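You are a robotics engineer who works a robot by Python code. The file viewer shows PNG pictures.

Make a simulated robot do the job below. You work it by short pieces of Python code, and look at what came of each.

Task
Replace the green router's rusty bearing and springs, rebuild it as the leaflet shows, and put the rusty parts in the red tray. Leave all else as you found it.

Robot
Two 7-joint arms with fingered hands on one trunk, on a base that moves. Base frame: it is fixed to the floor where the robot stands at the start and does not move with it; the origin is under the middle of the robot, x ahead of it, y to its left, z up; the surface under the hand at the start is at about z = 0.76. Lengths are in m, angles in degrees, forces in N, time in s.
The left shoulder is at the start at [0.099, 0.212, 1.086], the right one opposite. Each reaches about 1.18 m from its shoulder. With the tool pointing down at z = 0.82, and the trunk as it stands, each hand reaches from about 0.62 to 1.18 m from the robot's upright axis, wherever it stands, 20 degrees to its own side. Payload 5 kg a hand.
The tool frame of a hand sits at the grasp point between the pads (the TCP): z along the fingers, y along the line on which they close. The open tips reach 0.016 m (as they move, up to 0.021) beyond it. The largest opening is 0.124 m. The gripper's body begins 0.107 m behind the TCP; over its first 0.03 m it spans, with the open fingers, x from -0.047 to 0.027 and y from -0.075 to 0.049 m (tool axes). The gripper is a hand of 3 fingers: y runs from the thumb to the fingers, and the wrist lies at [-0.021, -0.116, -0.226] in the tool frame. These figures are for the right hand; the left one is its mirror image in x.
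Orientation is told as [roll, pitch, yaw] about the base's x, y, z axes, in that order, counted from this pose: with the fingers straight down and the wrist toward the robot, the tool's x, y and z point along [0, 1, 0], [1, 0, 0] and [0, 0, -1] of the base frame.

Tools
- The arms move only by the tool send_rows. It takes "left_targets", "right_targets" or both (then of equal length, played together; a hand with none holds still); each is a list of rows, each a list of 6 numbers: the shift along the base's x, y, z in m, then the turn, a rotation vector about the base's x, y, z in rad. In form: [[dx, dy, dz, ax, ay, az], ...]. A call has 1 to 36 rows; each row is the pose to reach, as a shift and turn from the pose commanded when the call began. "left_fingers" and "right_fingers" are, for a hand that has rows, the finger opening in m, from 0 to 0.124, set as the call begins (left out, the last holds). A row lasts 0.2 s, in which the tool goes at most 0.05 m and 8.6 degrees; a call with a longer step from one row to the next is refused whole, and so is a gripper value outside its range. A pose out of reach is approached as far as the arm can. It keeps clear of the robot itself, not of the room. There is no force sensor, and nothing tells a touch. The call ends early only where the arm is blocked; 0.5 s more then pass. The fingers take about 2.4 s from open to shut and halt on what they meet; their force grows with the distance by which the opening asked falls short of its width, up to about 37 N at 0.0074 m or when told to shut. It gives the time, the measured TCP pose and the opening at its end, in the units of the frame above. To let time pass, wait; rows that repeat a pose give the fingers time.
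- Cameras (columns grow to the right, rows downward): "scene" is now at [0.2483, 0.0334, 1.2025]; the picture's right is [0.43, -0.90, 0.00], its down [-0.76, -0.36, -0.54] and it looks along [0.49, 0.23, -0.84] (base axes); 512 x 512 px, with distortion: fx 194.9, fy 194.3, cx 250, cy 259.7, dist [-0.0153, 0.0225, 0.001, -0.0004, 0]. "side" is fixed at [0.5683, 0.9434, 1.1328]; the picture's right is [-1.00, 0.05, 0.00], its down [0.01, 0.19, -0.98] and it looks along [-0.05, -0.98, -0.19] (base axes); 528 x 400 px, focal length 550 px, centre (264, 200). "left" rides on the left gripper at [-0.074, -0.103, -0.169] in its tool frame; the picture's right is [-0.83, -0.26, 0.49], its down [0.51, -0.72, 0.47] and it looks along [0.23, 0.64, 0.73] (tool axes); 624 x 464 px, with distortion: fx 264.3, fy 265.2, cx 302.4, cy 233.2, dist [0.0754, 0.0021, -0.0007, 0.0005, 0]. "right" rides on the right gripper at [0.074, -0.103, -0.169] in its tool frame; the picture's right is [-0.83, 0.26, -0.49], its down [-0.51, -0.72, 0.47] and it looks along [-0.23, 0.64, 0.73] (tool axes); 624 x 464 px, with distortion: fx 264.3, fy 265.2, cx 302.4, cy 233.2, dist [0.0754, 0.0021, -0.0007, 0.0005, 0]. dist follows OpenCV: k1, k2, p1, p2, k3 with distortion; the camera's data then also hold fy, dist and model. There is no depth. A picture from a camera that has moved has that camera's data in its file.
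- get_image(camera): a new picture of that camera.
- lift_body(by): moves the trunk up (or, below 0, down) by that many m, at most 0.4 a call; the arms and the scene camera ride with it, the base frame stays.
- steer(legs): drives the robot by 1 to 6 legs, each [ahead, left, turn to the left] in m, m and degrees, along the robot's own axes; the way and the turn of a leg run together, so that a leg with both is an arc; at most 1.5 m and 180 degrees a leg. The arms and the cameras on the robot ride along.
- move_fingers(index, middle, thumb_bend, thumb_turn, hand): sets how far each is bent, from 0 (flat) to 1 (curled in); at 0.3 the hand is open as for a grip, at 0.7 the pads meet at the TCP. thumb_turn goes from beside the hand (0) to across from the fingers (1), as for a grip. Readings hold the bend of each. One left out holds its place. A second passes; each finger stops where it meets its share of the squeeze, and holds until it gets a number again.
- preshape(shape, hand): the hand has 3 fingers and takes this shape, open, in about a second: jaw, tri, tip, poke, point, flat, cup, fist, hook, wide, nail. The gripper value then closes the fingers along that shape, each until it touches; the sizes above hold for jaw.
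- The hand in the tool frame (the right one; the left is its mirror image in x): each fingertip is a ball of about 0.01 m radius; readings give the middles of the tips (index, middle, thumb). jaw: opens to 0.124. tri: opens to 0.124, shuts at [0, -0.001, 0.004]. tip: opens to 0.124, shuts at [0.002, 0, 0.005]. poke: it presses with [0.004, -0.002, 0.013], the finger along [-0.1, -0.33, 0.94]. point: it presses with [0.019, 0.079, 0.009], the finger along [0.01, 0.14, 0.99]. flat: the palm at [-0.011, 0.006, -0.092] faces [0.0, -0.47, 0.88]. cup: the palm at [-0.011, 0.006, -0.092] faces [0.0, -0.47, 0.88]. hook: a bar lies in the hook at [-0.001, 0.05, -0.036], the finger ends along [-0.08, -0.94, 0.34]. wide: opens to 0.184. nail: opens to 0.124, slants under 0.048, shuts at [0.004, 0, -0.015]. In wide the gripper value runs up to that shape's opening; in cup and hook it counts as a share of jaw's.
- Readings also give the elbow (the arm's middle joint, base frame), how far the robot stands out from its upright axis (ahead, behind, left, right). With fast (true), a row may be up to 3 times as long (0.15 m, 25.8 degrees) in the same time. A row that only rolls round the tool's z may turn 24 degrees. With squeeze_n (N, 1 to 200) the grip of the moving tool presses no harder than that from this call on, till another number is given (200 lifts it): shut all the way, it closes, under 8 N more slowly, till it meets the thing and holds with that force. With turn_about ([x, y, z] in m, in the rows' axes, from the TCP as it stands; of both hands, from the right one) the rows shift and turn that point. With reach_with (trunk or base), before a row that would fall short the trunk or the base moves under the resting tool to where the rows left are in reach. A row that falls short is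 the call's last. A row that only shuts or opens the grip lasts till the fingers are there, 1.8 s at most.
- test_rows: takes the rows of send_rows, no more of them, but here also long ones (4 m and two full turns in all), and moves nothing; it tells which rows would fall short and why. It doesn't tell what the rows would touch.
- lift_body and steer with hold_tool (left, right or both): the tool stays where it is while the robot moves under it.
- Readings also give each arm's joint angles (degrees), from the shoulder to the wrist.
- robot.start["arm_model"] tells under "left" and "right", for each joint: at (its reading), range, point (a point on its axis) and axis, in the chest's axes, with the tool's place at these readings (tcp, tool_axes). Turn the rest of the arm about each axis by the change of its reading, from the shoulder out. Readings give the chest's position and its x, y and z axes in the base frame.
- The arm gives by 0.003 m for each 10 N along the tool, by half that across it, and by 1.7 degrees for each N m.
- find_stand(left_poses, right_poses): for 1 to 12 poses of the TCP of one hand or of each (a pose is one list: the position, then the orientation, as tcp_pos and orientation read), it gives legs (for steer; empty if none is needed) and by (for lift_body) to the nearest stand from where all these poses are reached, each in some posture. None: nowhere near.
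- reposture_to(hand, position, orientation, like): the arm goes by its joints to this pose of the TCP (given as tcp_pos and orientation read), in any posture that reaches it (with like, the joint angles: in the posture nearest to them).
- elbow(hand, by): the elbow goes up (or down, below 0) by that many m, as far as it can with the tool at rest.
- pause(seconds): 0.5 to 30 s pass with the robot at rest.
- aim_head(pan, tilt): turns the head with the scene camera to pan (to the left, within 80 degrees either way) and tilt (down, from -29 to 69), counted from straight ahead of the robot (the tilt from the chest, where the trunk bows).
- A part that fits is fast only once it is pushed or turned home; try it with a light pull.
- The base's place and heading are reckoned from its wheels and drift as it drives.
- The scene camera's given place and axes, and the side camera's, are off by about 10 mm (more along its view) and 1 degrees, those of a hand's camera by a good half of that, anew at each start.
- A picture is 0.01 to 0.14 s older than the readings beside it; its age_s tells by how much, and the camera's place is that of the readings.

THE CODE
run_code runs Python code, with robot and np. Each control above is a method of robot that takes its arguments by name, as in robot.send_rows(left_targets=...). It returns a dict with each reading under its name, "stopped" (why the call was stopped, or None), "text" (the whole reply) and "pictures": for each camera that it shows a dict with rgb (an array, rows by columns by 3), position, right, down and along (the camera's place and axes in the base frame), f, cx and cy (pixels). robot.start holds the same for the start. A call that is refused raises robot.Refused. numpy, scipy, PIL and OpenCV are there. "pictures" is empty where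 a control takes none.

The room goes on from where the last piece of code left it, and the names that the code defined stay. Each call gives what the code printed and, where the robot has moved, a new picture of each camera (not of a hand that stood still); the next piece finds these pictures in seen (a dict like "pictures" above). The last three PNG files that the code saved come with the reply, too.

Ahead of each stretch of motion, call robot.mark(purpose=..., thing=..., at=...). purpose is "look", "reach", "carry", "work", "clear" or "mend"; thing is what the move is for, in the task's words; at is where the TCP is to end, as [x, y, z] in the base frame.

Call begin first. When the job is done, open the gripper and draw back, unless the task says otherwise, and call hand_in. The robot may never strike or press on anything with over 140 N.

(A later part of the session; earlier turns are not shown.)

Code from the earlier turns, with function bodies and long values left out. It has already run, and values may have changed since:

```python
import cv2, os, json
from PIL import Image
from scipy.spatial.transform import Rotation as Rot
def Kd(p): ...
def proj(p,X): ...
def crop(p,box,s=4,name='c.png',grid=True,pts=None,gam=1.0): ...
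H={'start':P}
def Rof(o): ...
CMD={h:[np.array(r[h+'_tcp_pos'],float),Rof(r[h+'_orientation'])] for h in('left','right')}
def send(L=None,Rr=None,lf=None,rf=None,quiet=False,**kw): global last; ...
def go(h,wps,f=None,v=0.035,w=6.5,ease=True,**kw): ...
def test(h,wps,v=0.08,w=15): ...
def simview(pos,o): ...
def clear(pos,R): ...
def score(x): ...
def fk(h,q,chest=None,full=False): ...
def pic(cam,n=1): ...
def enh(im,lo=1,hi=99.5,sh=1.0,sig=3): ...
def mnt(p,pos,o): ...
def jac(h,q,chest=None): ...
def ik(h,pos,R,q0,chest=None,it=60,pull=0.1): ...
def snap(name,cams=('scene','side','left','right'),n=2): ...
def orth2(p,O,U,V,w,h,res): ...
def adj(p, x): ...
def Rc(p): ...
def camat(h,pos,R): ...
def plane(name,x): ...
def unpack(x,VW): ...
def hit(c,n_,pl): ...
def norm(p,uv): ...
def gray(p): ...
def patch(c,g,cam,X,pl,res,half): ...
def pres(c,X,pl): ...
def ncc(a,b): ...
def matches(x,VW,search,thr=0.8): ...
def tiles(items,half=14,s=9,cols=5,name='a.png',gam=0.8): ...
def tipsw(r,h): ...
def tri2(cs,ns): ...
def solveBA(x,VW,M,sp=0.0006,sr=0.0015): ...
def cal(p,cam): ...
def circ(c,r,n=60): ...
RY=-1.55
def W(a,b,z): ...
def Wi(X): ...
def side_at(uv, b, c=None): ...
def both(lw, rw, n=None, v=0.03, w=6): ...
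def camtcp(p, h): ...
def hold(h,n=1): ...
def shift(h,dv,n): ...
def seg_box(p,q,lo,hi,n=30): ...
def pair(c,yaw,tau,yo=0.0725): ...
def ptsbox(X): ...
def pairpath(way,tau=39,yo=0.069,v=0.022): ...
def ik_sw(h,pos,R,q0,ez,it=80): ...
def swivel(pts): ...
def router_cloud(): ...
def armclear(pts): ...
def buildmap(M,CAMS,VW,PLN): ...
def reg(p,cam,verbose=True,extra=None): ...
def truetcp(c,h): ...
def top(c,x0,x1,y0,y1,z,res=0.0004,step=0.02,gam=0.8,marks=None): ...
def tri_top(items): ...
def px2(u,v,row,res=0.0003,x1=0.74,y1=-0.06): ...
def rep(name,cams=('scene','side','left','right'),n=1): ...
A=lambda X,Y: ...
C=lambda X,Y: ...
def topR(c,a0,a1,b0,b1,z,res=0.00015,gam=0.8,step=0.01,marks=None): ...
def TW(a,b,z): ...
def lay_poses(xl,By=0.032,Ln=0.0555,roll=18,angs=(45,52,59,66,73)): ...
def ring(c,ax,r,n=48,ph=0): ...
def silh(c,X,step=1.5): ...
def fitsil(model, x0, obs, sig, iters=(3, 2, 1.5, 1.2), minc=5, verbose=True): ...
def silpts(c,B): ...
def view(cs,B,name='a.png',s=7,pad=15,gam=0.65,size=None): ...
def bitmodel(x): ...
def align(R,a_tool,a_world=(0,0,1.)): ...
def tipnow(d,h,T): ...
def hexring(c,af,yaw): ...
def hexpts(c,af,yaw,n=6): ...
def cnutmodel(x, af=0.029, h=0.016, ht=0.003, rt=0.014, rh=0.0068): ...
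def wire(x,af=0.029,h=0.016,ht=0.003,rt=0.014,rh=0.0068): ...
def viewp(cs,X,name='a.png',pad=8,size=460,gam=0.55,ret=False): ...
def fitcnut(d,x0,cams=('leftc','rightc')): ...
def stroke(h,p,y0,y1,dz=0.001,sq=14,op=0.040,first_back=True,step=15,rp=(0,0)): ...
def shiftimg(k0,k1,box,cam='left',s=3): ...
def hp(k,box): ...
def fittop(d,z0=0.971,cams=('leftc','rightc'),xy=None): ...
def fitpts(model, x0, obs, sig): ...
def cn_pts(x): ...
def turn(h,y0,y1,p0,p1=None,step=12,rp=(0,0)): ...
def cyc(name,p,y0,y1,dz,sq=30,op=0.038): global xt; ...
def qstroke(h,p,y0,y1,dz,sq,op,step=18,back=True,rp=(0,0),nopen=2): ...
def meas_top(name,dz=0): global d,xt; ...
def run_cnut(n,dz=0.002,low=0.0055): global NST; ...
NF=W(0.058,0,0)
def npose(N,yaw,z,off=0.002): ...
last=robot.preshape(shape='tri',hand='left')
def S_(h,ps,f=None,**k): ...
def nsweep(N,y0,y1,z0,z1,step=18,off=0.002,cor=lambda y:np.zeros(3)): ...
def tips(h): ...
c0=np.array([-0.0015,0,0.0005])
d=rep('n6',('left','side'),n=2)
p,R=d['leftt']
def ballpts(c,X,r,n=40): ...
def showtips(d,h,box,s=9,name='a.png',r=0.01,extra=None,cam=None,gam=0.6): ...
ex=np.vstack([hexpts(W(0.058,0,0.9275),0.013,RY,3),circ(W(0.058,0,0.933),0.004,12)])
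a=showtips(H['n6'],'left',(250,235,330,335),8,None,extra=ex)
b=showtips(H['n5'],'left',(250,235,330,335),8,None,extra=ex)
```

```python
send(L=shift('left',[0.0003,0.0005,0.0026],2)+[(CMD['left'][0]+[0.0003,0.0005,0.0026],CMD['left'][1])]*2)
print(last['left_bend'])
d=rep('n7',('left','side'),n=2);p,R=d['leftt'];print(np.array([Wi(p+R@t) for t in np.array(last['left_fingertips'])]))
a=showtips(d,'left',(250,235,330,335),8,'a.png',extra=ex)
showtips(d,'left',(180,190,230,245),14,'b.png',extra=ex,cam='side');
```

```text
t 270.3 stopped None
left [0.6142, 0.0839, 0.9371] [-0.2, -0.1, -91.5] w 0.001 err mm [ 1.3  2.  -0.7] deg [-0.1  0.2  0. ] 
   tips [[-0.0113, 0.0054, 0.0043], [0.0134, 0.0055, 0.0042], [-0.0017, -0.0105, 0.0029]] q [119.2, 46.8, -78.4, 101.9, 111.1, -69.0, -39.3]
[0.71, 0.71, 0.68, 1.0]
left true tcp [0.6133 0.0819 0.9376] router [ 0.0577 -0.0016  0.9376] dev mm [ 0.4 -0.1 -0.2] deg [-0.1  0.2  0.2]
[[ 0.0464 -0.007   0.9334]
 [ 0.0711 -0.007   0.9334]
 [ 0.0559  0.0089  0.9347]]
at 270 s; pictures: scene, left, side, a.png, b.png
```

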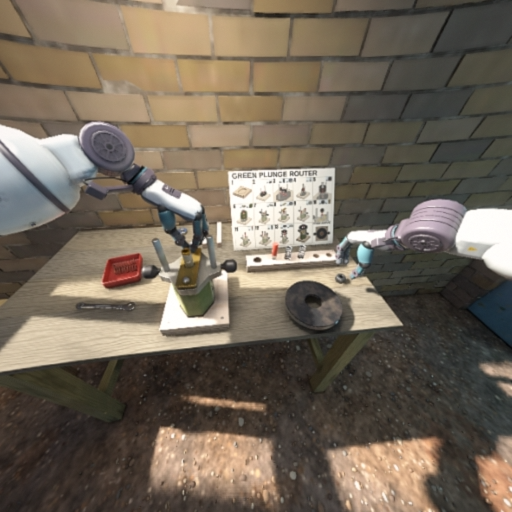

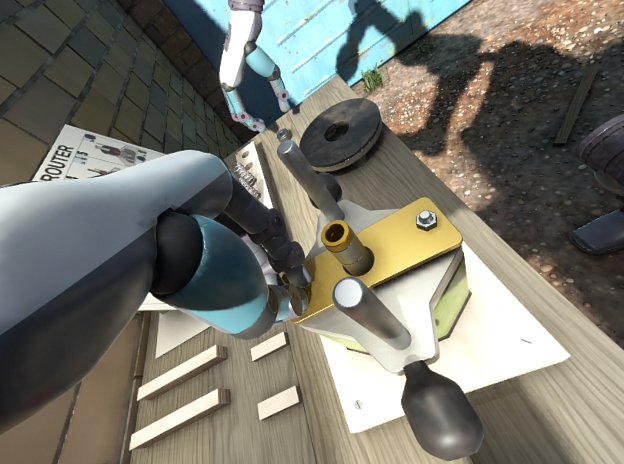

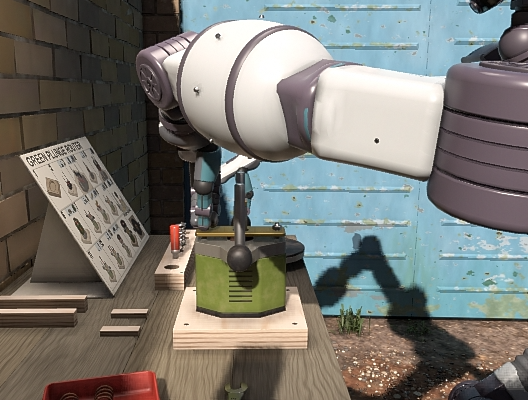

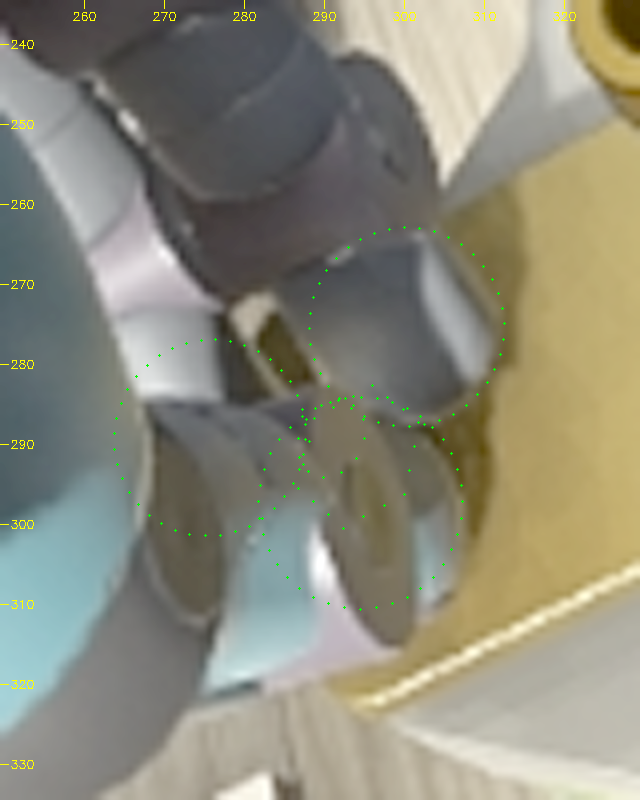

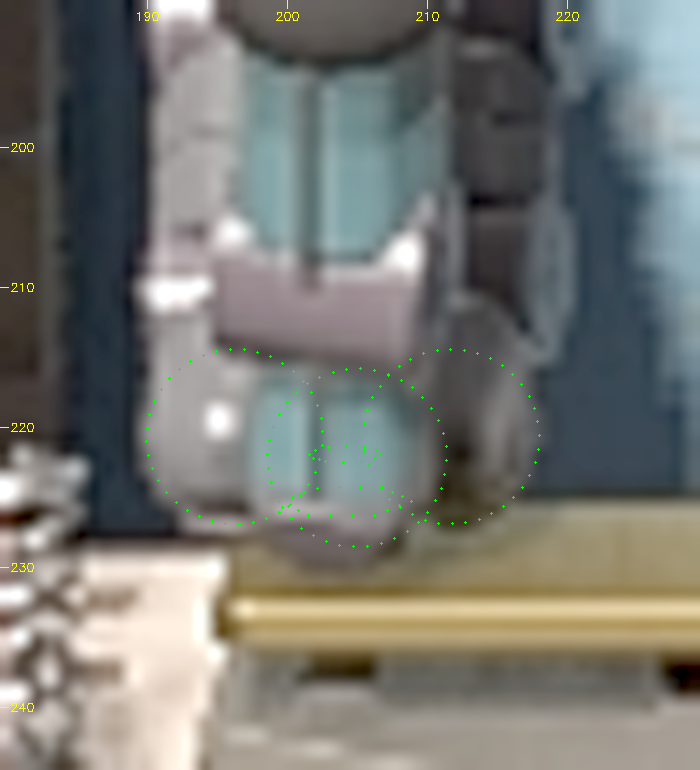

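```python
robot.mark(purpose='mend',thing='far stud nut',at=[float(v) for v in npose(NF,RY-90,0.955)[0]])
send(L=hold('left',1)+shift('left',[0,0,0.018],3),lf=0.03,quiet=True)
last=robot.preshape(shape='nail',hand='left');print(last['left_fingertips'],last['left_gripper_width'])
send(L=hold('left',1),lf=0.023)
print(last['text'])
d=rep('n8',('left','side','scene'),n=2);p,R=d['leftt'];print(np.array([Wi(p+R@t) for t in np.array(last['left_fingertips'])]))
a=showtips(d,'left',(200,180,350,360),5,'a.png',extra=ex)
showtips(d,'left',(170,150,240,245),10,'b.png',extra=ex,cam='side');
showtips(d,'left',(140,180,230,280),10,'c.png',extra=ex,cam='scene');
```

```text
[[-0.0008, 0.0685, 0.004], [0.0133, -0.0043, -0.0529], [-0.0013, -0.0715, 0.0036]] 0.1148
t 276.3 stopped None
left [0.6138, 0.0818, 0.9579] [-0.3, -0.1, -91.5] w 0.021 err mm [ 0.9 -0.1  2.1] deg [-0.1  0.3  0. ] 
   tips [[-0.0052, 0.019, -0.0153], [0.013, -0.0056, -0.0582], [-0.0035, -0.0211, -0.0169]] q [120.1, 46.6, -77.5, 101.8, 111.7, -70.3, -38.4]
clock: 276.3
left_tcp_pos: [0.6138, 0.0818, 0.9579]
left_orientation: [-0.3, -0.1, -91.5]
left_gripper_width: 0.021
left_shape: nail
left_bend: [0.73, 0.94, 0.5, 1.0]
left_fingertips: [[-0.0052, 0.019, -0.0153], [0.013, -0.0056, -0.0582], [-0.0035, -0.0211, -0.0169]]
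left_joint angles: [120.1, 46.6, -77.5, 101.8, 111.7, -70.3, -38.4]
left_elbow: [0.3596, 0.5345, 1.1045]
right_tcp_pos: [0.5804, -0.3977, 0.8255]
right_orientation: [3.6, -0.2, 0.0]
right_gripper_width: 0.045
right_shape: tri
right_bend: [0.55, 0.55, 0.56, 1.0]
right_fingertips: [[0.0117, 0.0329, 0.0048], [-0.0119, 0.0331, 0.0053], [-0.0004, -0.0339, 0.0041]]
right_joint angles: [135.8, 81.5, -112.5, 121.0, -120.7, 50.6, -127.8]
right_elbow: [0.1082, -0.6804, 1.1324]
left joints allow a turn about the tool's z of: [140.0, -220.0]
trunk travel left (down, up): [-0.312, 0.251]
robot x, y, heading: [-0.0869, -0.0026, 0.1]
stands out: [0.788, 0.291, 0.622, 0.764]
chest position: [-0.0129, -0.0007, 1.1351]
chest axes: [[0.8265, -0.0022, -0.563], [0.0026, 1.0, 0.0], [0.563, -0.0015, 0.8265]]
head pan, tilt: [-8.0, 42.1]
left true tcp [0.6112 0.082  0.957 ] router [ 0.0555 -0.0015  0.957 ] dev mm [-1.8  0.1  1.2] deg [0.  0.2 0.2]
[[ 0.0505 -0.0205  0.9723]
 [ 0.0687  0.0042  1.0151]
 [ 0.052   0.0196  0.9739]]
at 276 s; pictures: scene, left, side, a.png, b.png, c.png
```

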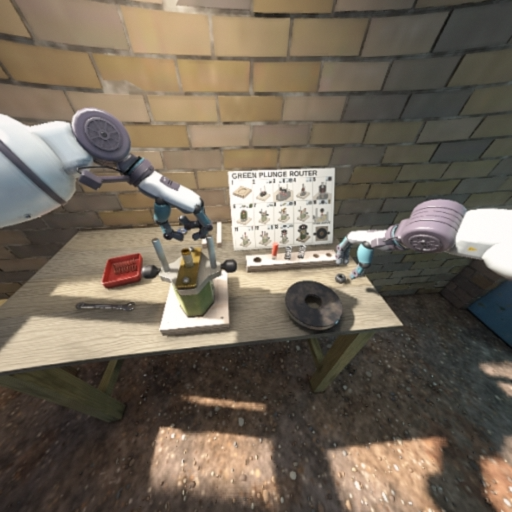

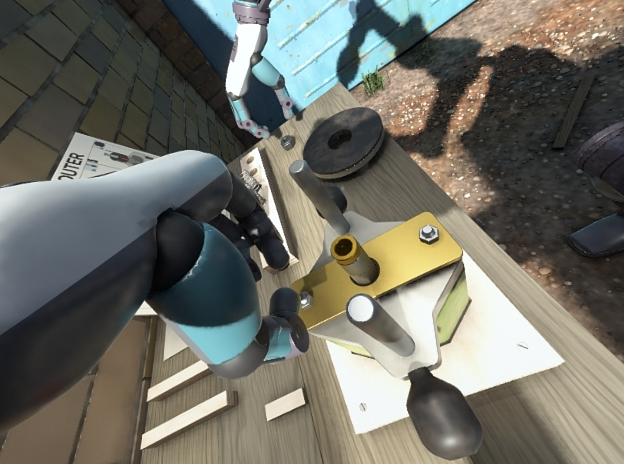

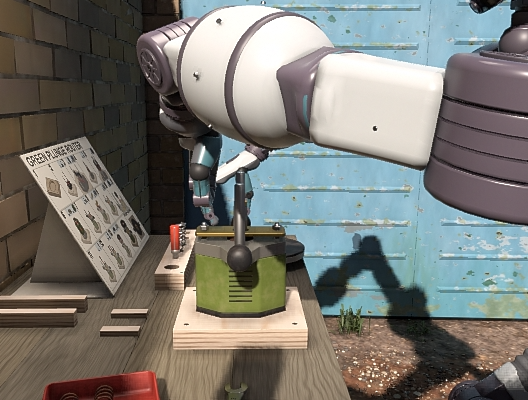

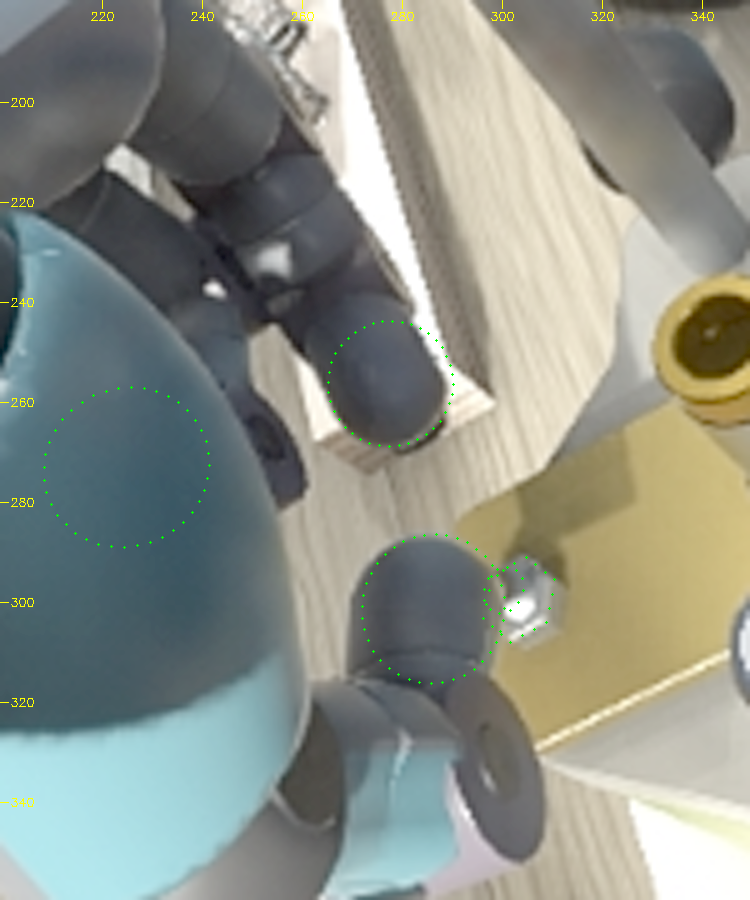

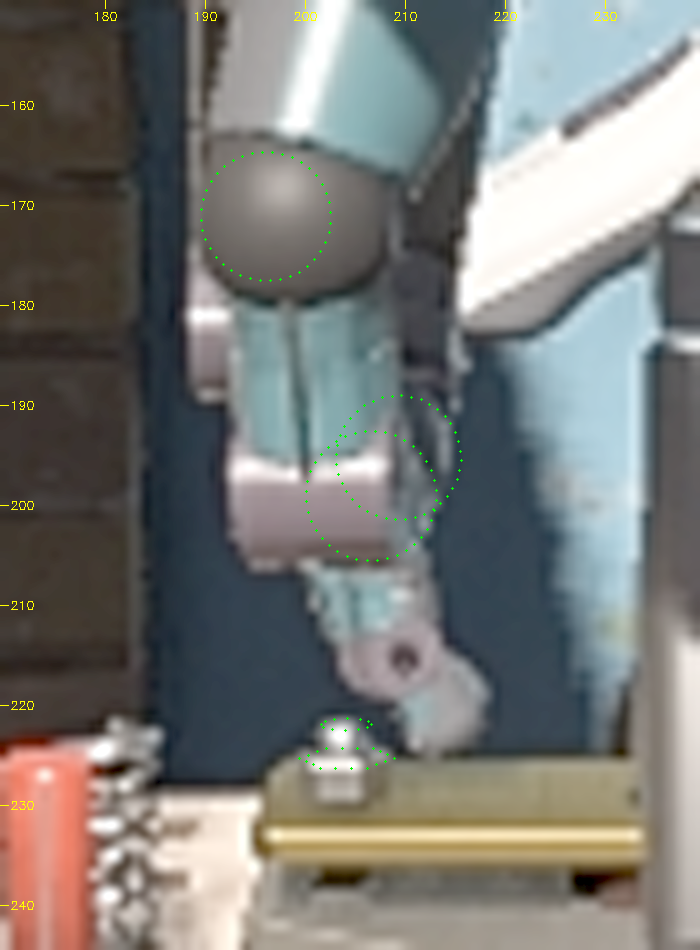

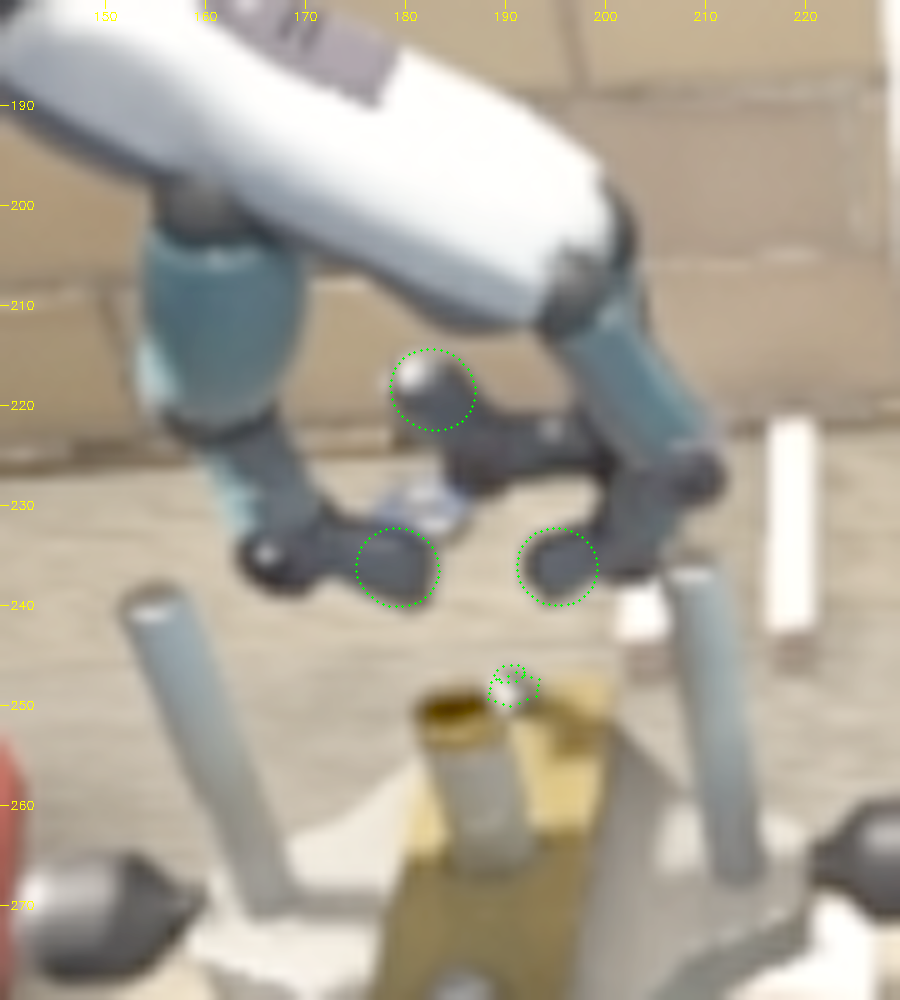

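```python
TN=np.array([-0.0044,-0.001,-0.016])
def gpose(N,z,yaw,T,rp=(0,0)):
    R=Rof([rp[0],rp[1],yaw]);return np.r_[N[:2],z]-R@T,R
p,R=gpose(NF,0.9315,RY-90,TN)
robot.mark(purpose='reach',thing='far stud nut',at=[float(v) for v in p])
go('left',[(p+[0,0,0.015],R),(p,R)],v=0.012)
d=rep('n9',('left','side'),n=1);pp,RR_=d['leftt'];print(np.array([Wi(pp+RR_@t) for t in np.array(last['left_fingertips'])]))
a=showtips(d,'left',(230,210,330,350),6,'a.png',extra=ex)
```

```text
t 278.0 stopped None
left [0.6179, 0.0834, 0.9153] [-0.3, -0.2, -91.4] w 0.0222 err mm [-0.1  1.1 -0.2] deg [-0.2  0.3  0.1] 
   tips [[-0.0055, 0.0209, -0.0153], [0.0134, -0.0048, -0.0567], [-0.0031, -0.0218, -0.0174]] q [118.5, 46.6, -79.5, 101.4, 110.5, -67.7, -40.2]
left true tcp [0.6171 0.0808 0.9161] router [ 0.0615 -0.0025  0.9161] dev mm [-0.9 -1.5  0.6] deg [-0.   0.3  0.2]
[[ 0.0562 -0.0234  0.9314]
 [ 0.0752  0.0024  0.9727]
 [ 0.0584  0.0193  0.9334]]
at 278 s; pictures: scene, left, side, a.png
```

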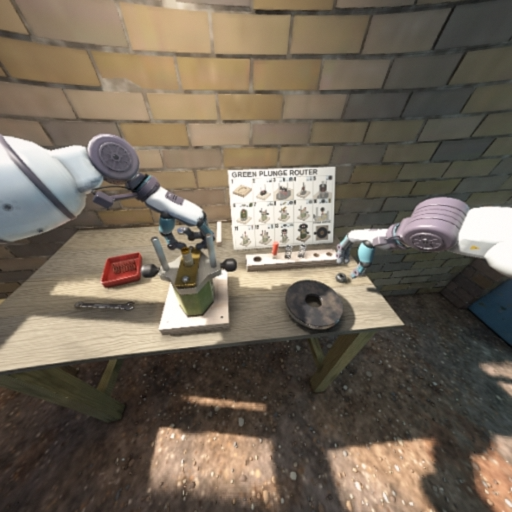

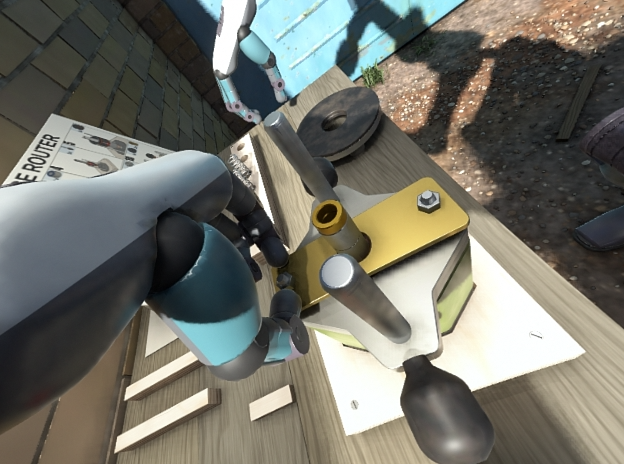

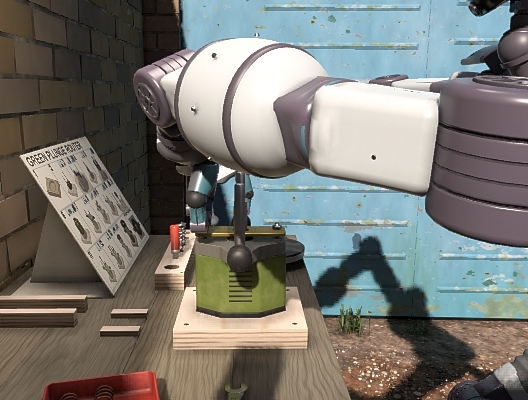

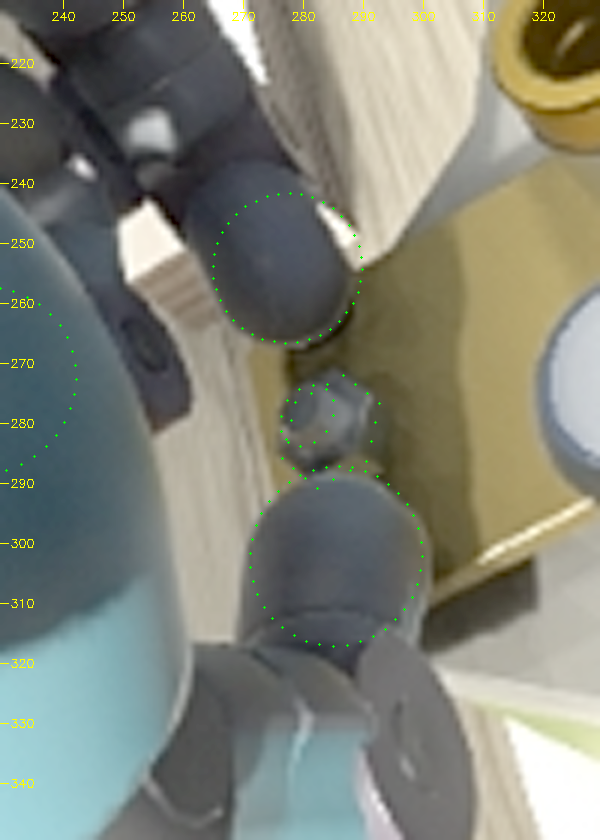

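```python
robot.mark(purpose='work',thing='far stud nut',at=[float(v) for v in gpose(NF,0.9315,RY-55,TN)[0]])
send(L=shift('left',[0.0003,0.0012,0],1)+[(CMD['left'][0]+[0.0003,0.0012,0],CMD['left'][1])]*4,lf=0.0,squeeze_n=37)
d=rep('n10',('left','side'),n=1);pp,RR_=d['leftt'];print(np.array([Wi(pp+RR_@t) for t in np.array(last['left_fingertips'])]),last['left_bend'])
a=showtips(d,'left',(230,210,330,350),6,'a.png',extra=ex)
```

```text
t 279.6 stopped None
left [0.6186, 0.0849, 0.9151] [-0.3, -0.1, -91.4] w 0.013 err mm [ 0.3  1.4 -0.4] deg [-0.1  0.3  0.1] 
   tips [[-0.0045, 0.016, -0.0167], [0.0132, -0.0055, -0.0597], [-0.003, -0.0144, -0.0183]] q [118.5, 46.7, -79.5, 101.4, 110.5, -67.7, -40.3]
left true tcp [0.6166 0.0828 0.9153] router [ 0.061  -0.0006  0.9153] dev mm [-1.7 -0.7 -0.2] deg [-0.   0.3  0.2]
[[ 0.0566 -0.0166  0.932 ]
 [ 0.0744  0.005   0.9749]
 [ 0.058   0.0138  0.9336]] [0.74, 0.94, 0.5, 1.0]
at 280 s; pictures: scene, left, side, a.png
```

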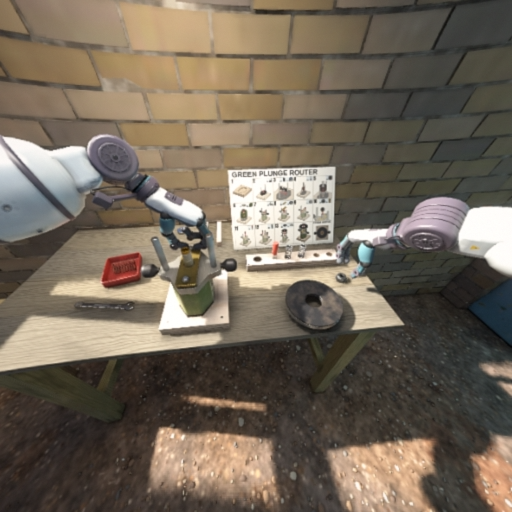

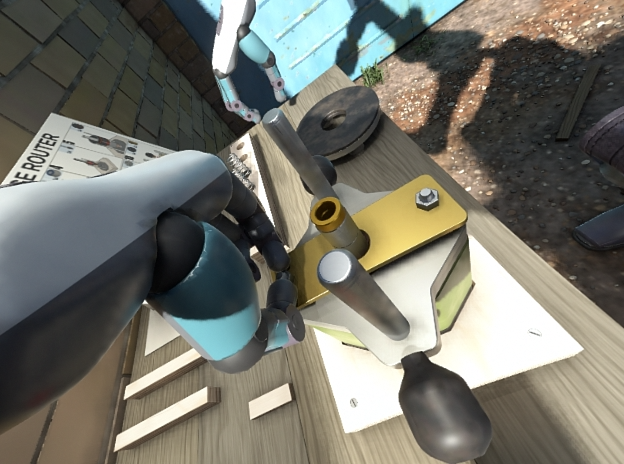

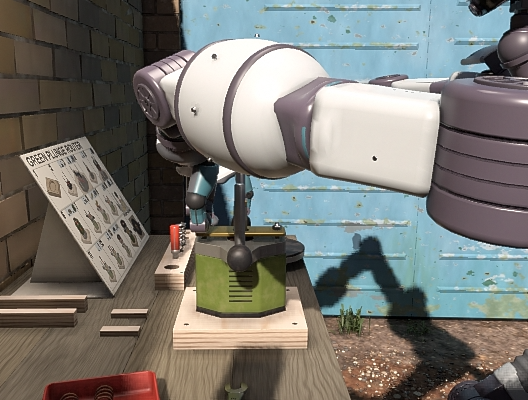

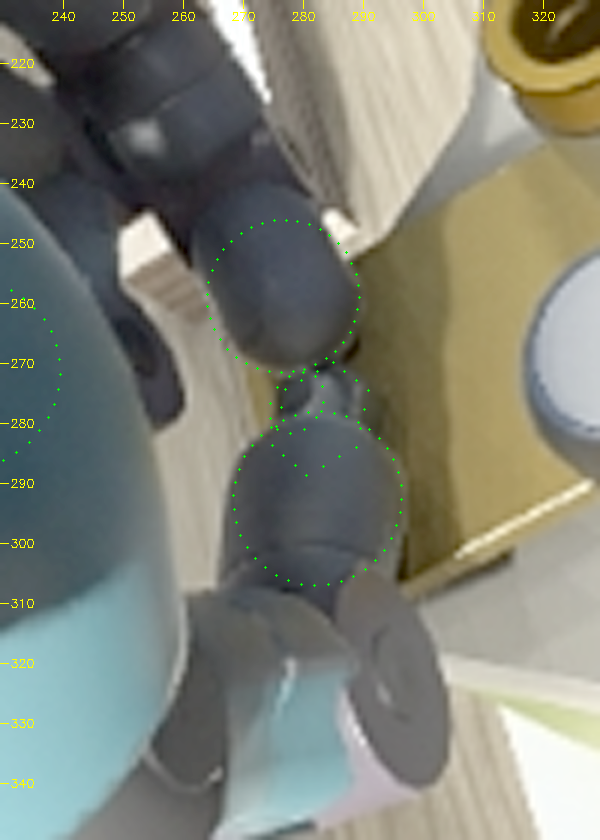

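```python
def orbit(h,C,ang,n,dz=0):
    p0,R0_=CMD[h];o=[]
    for i in range(1,n+1):
        Rz=Rot.from_euler('z',ang*i/n,degrees=True).as_matrix();c=np.r_[C[:2],0]
        o.append((c+Rz@(p0-c)+[0,0,dz*i/n],Rz@R0_))
    return o
send(L=orbit('left',NF+[0.0008,0.0005,0],35,6))
d=rep('n11',('left','side'),n=2);pp,RR_=d['leftt'];print(np.array([Wi(pp+RR_@t) for t in np.array(last['left_fingertips'])]),last['left_bend'])
a=showtips(d,'left',(240,240,320,320),10,'a.png',extra=ex)
showtips(d,'left',(180,190,230,245),14,'b.png',cam='side');
```

```text
t 281.4 stopped None
left [0.619, 0.0856, 0.9161] [-0.3, -0.1, -56.8] w 0.0091 err mm [ 1.1 -0.2  0.6] deg [-0.2  0.2 -0.3] 
   tips [[-0.0068, 0.0157, -0.0152], [0.0128, -0.0049, -0.0635], [-0.0014, -0.0137, -0.0166]] q [122.6, 51.7, -85.0, 112.8, 87.4, -56.7, 5.3]
left true tcp [0.618  0.0861 0.9174] router [0.0623 0.0028 0.9174] dev mm [0.2 0.3 1.9] deg [-0.2  0.2 -0.2]
[[ 0.0657 -0.0139  0.9326]
 [ 0.0702  0.0143  0.9808]
 [ 0.0534  0.0133  0.934 ]] [0.74, 0.96, 0.5, 1.0]
at 281 s; pictures: scene, left, side, a.png, b.png
```

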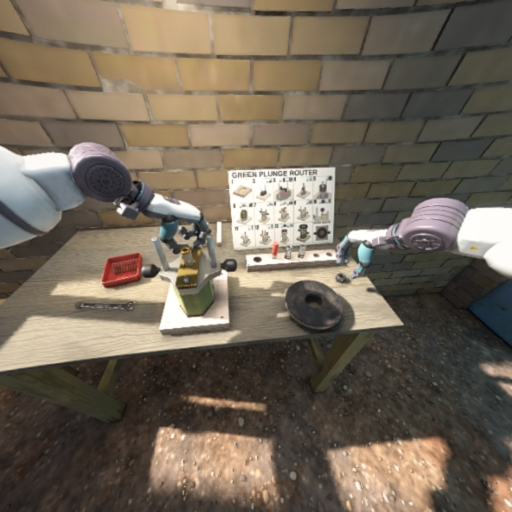

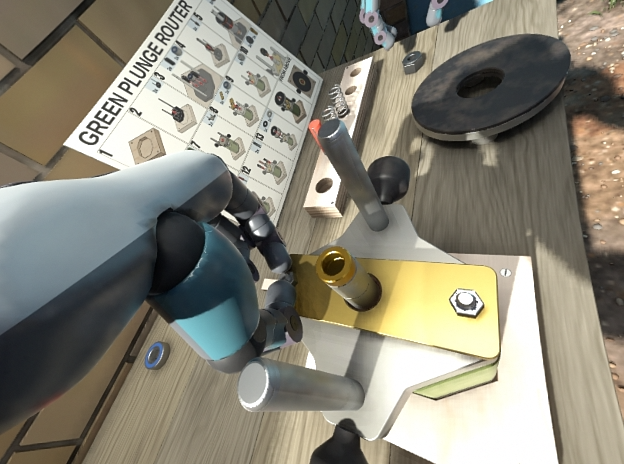

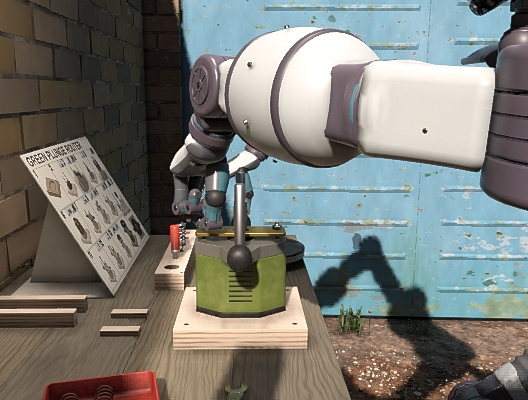

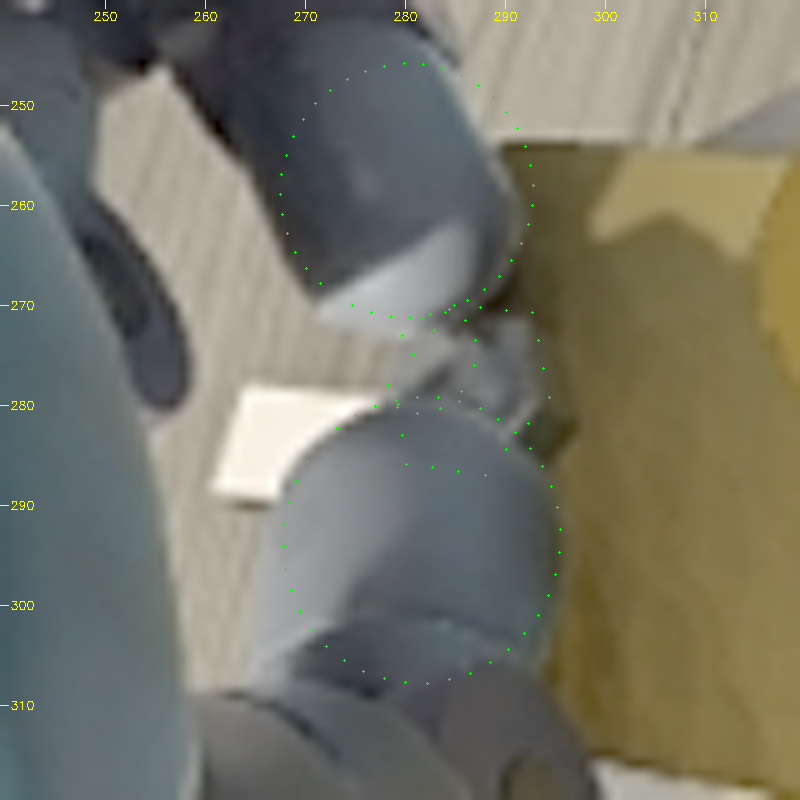

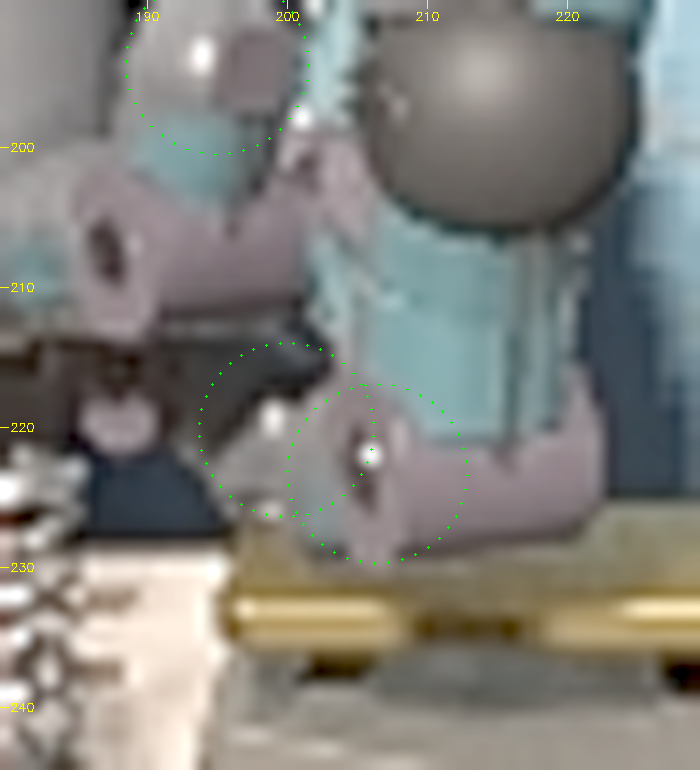

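```python
send(L=shift('left',[0,0,0.002],2)+orbit('left',NF,0,1,0.003),lf=0.026)
d=rep('n12',('left','side'),n=3);pp,RR_=d['leftt'];print(np.array([Wi(pp+RR_@t) for t in np.array(last['left_fingertips'])]),last['left_bend'])
a=topR(d['leftc'],0.04,0.076,-0.018,0.018,0.9275,res=0.00006,gam=0.6,marks=hexring([0.058,0,0],0.013,0))
b=topR(d['leftc'],-0.076,-0.04,-0.018,0.018,0.9275,res=0.00006,gam=0.9,marks=hexring([-0.058,0,0],0.013,0))
Image.fromarray(np.hstack([a,b[:a.shape[0]]])).save('a.png')
crop(d['left'],(255,250,315,310),14,'b.png',gam=0.6)
```

```text
t 282.5 stopped None
left [0.6188, 0.0875, 0.919] [-0.2, 0.0, -56.8] w 0.026 err mm [0.9 1.7 0.5] deg [-0.1  0.2 -0.2] 
   tips [[-0.0049, 0.0223, -0.015], [0.0141, -0.0051, -0.059], [-0.0018, -0.0241, -0.0172]] q [122.6, 51.9, -84.9, 112.9, 87.5, -57.0, 5.2]
left true tcp [0.6171 0.0869 0.9186] router [0.0613 0.0035 0.9186] dev mm [-0.8  1.   0.1] deg [-0.   0.1 -0.2]
[[ 0.07   -0.0176  0.9336]
 [ 0.0701  0.0158  0.9776]
 [ 0.0461  0.0223  0.9359]] [0.72, 0.94, 0.5, 1.0]
at 283 s; pictures: scene, left, side, a.png, b.png
```

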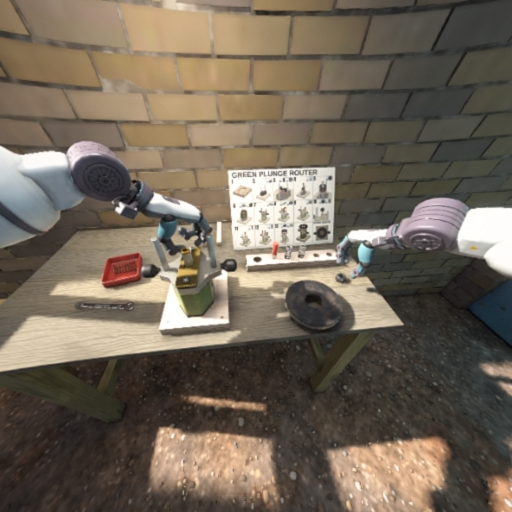

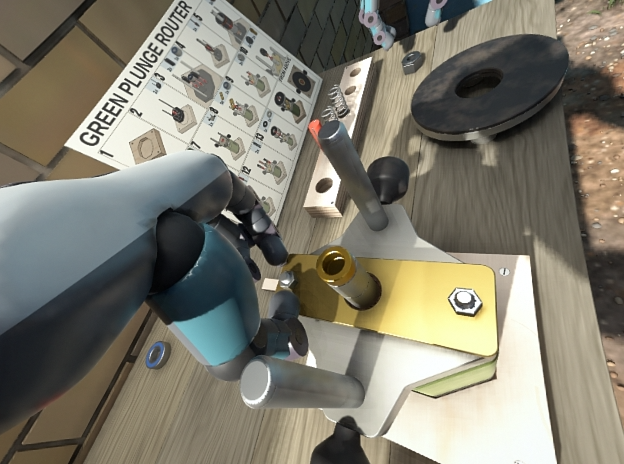

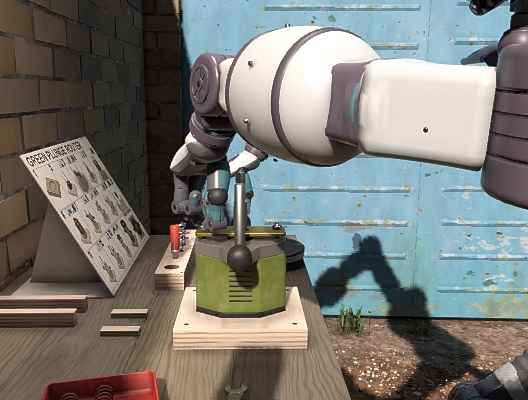

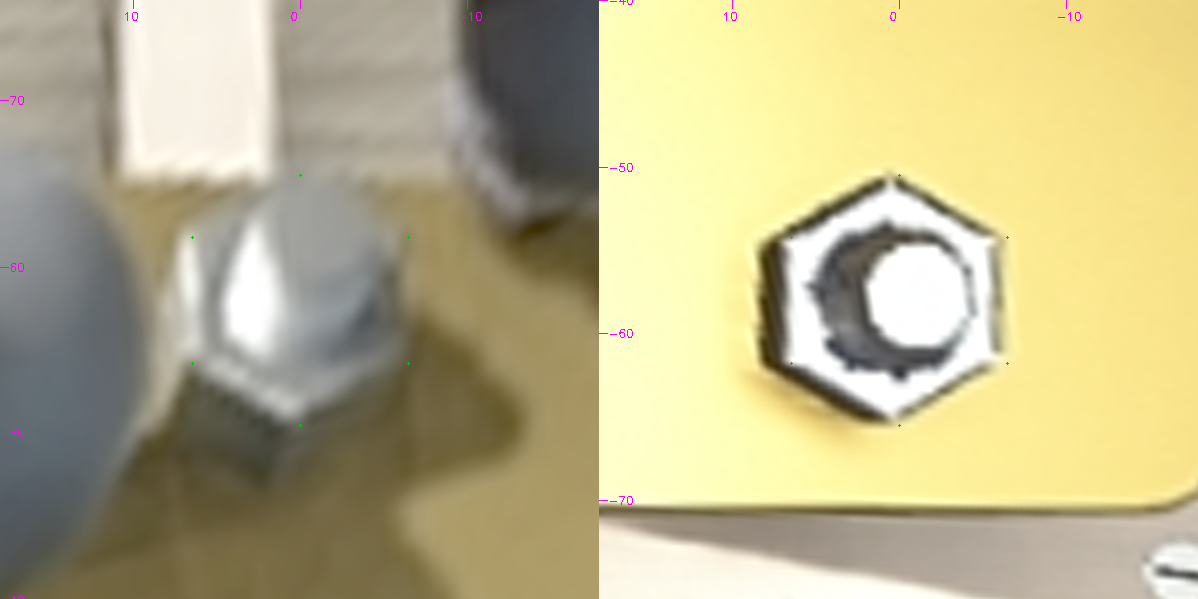

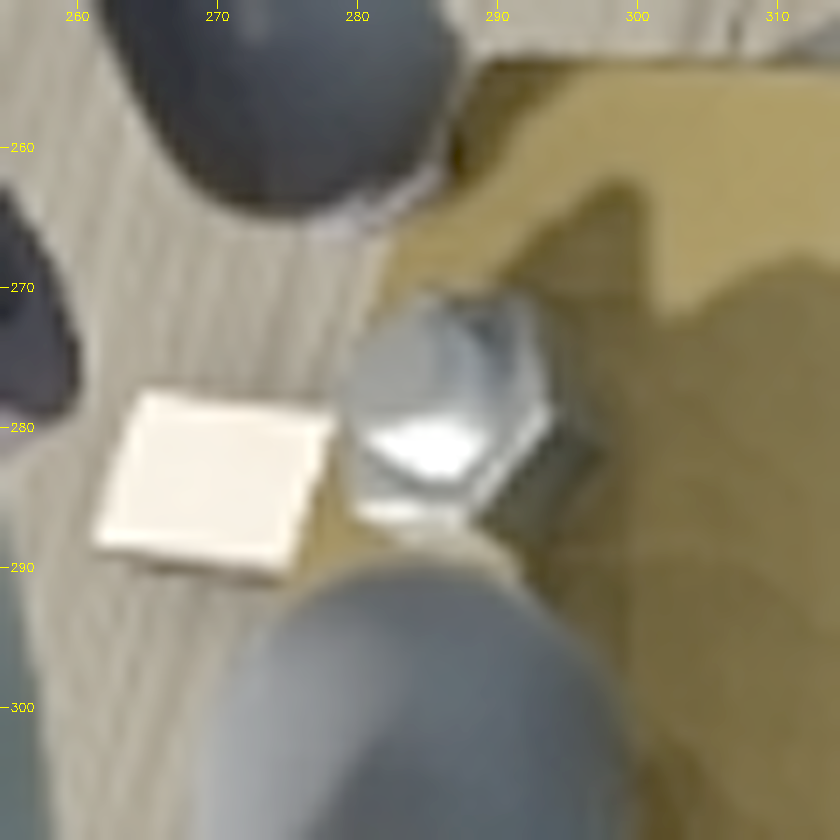

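```python
d8=H['n8'];pp,RR_=d8['leftt'];c=d8['scenec']
def toolplane(c,pose,xs,y0,y1,z0,z1,res=0.00025,gam=0.6):
    pp,R=pose;O=pp+R@[xs,y0,z0];im=orth2(c,O,R[:,1],R[:,2],y1-y0,z1-z0,res)[0];im=(255*(im/255.)**gam).astype(np.uint8).copy()
    for y in np.arange(np.ceil(y0/.02)*.02,y1,.02):
        u=int(round((y-y0)/res));cv2.line(im,(u,0),(u,im.shape[0]),(0,255,0),1);cv2.putText(im,'%d'%round(y*1e3),(u+2,12),0,0.4,(255,0,255),1)
    for z in np.arange(np.ceil(z0/.02)*.02,z1,.02):
        v=int(round((z-z0)/res));cv2.line(im,(0,v),(im.shape[1],v),(0,255,0),1);cv2.putText(im,'%d'%round(z*1e3),(2,v-2),0,0.4,(255,0,255),1)
    return im
Image.fromarray(toolplane(c,d8['leftt'],-0.005,-0.1,0.11,-0.15,0.02)).save('a.png')
dd=H['n3']
Image.fromarray(np.hstack([top(dd['leftc'],0.53,0.80,0.26,0.48,0.763,0.0004),top(dd['scenec'],0.53,0.80,0.26,0.48,0.788,0.0004,marks=[TW(a,b,0) for a in(-.061,.061) for b in(-.051,.051)])])).save('b.png')
```

```text
at 283 s; pictures: a.png, b.png
```

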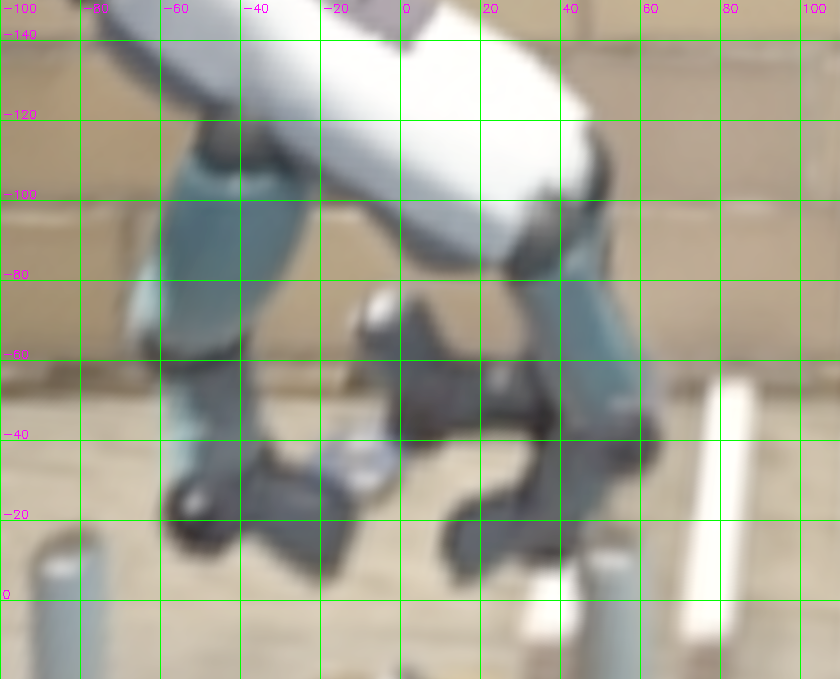

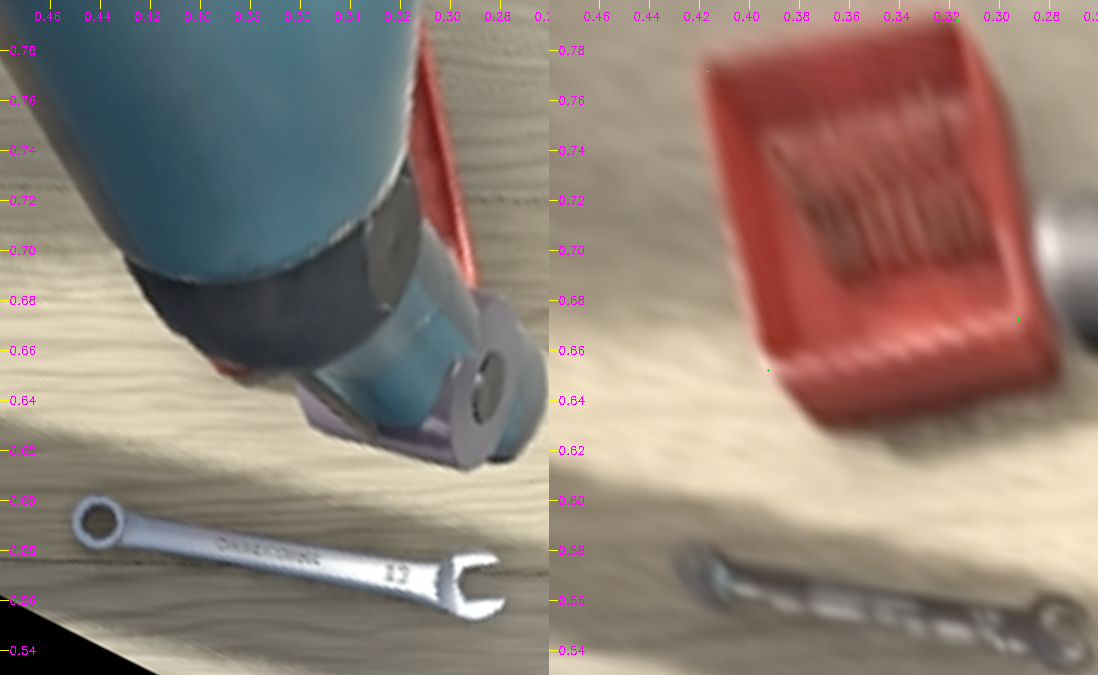

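```python
G0=np.array([0.5818,0.385,0])
p,R=gpose(G0,0.7604+0.011+0.035,-9.7,TN)
robot.mark(purpose='reach',thing='wrench',at=[float(v) for v in p-[0,0,0.035]])
p0,R0_=CMD['left']
wps=[(p0+[0.004,-0.002,0.03],R0_),(p0+[0.008,0.0,0.10],R0_),(np.array([0.612,0.17,1.03]),[0,0,-45]),(np.array([0.595,0.30,0.97]),[0,0,-22]),(p+[0,0,0.07],R),(p,R)]
print(test('left',wps))
go('left',wps,f=0.024,v=0.035)
d=rep('w0',('left','side','scene'),n=3)
Image.fromarray(top(d['leftc'],0.54,0.62,0.27,0.46,0.7645,0.00015,step=0.01)).save('a.png')
crop(d['side'],(190,350,290,400),10,'b.png')
```

```text
every row is in reach
left fingertips at the last pose, as now bent (base frame): [[0.606, 0.381, 0.805], [0.582, 0.403, 0.849], [0.561, 0.391, 0.807]]
t 286.6 stopped None
left [0.5839, 0.3912, 0.7928] [0.1, 0.0, -9.8] w 0.0249 err mm [0.4 2.  2.4] deg [ 0.1 -0.  -0.1] 
   tips [[-0.0041, 0.0224, -0.0141], [0.0127, -0.0045, -0.056], [-0.0024, -0.0231, -0.0169]] q [107.1, 80.9, -85.0, 119.3, 59.0, -49.8, 39.2]
left true tcp [0.5837 0.39   0.7915] router [0.0197 0.3056 0.7915] dev mm [0.2 0.8 1.1] deg [0.  0.  0.1]
at 287 s; pictures: scene, left, side, a.png, b.png
```

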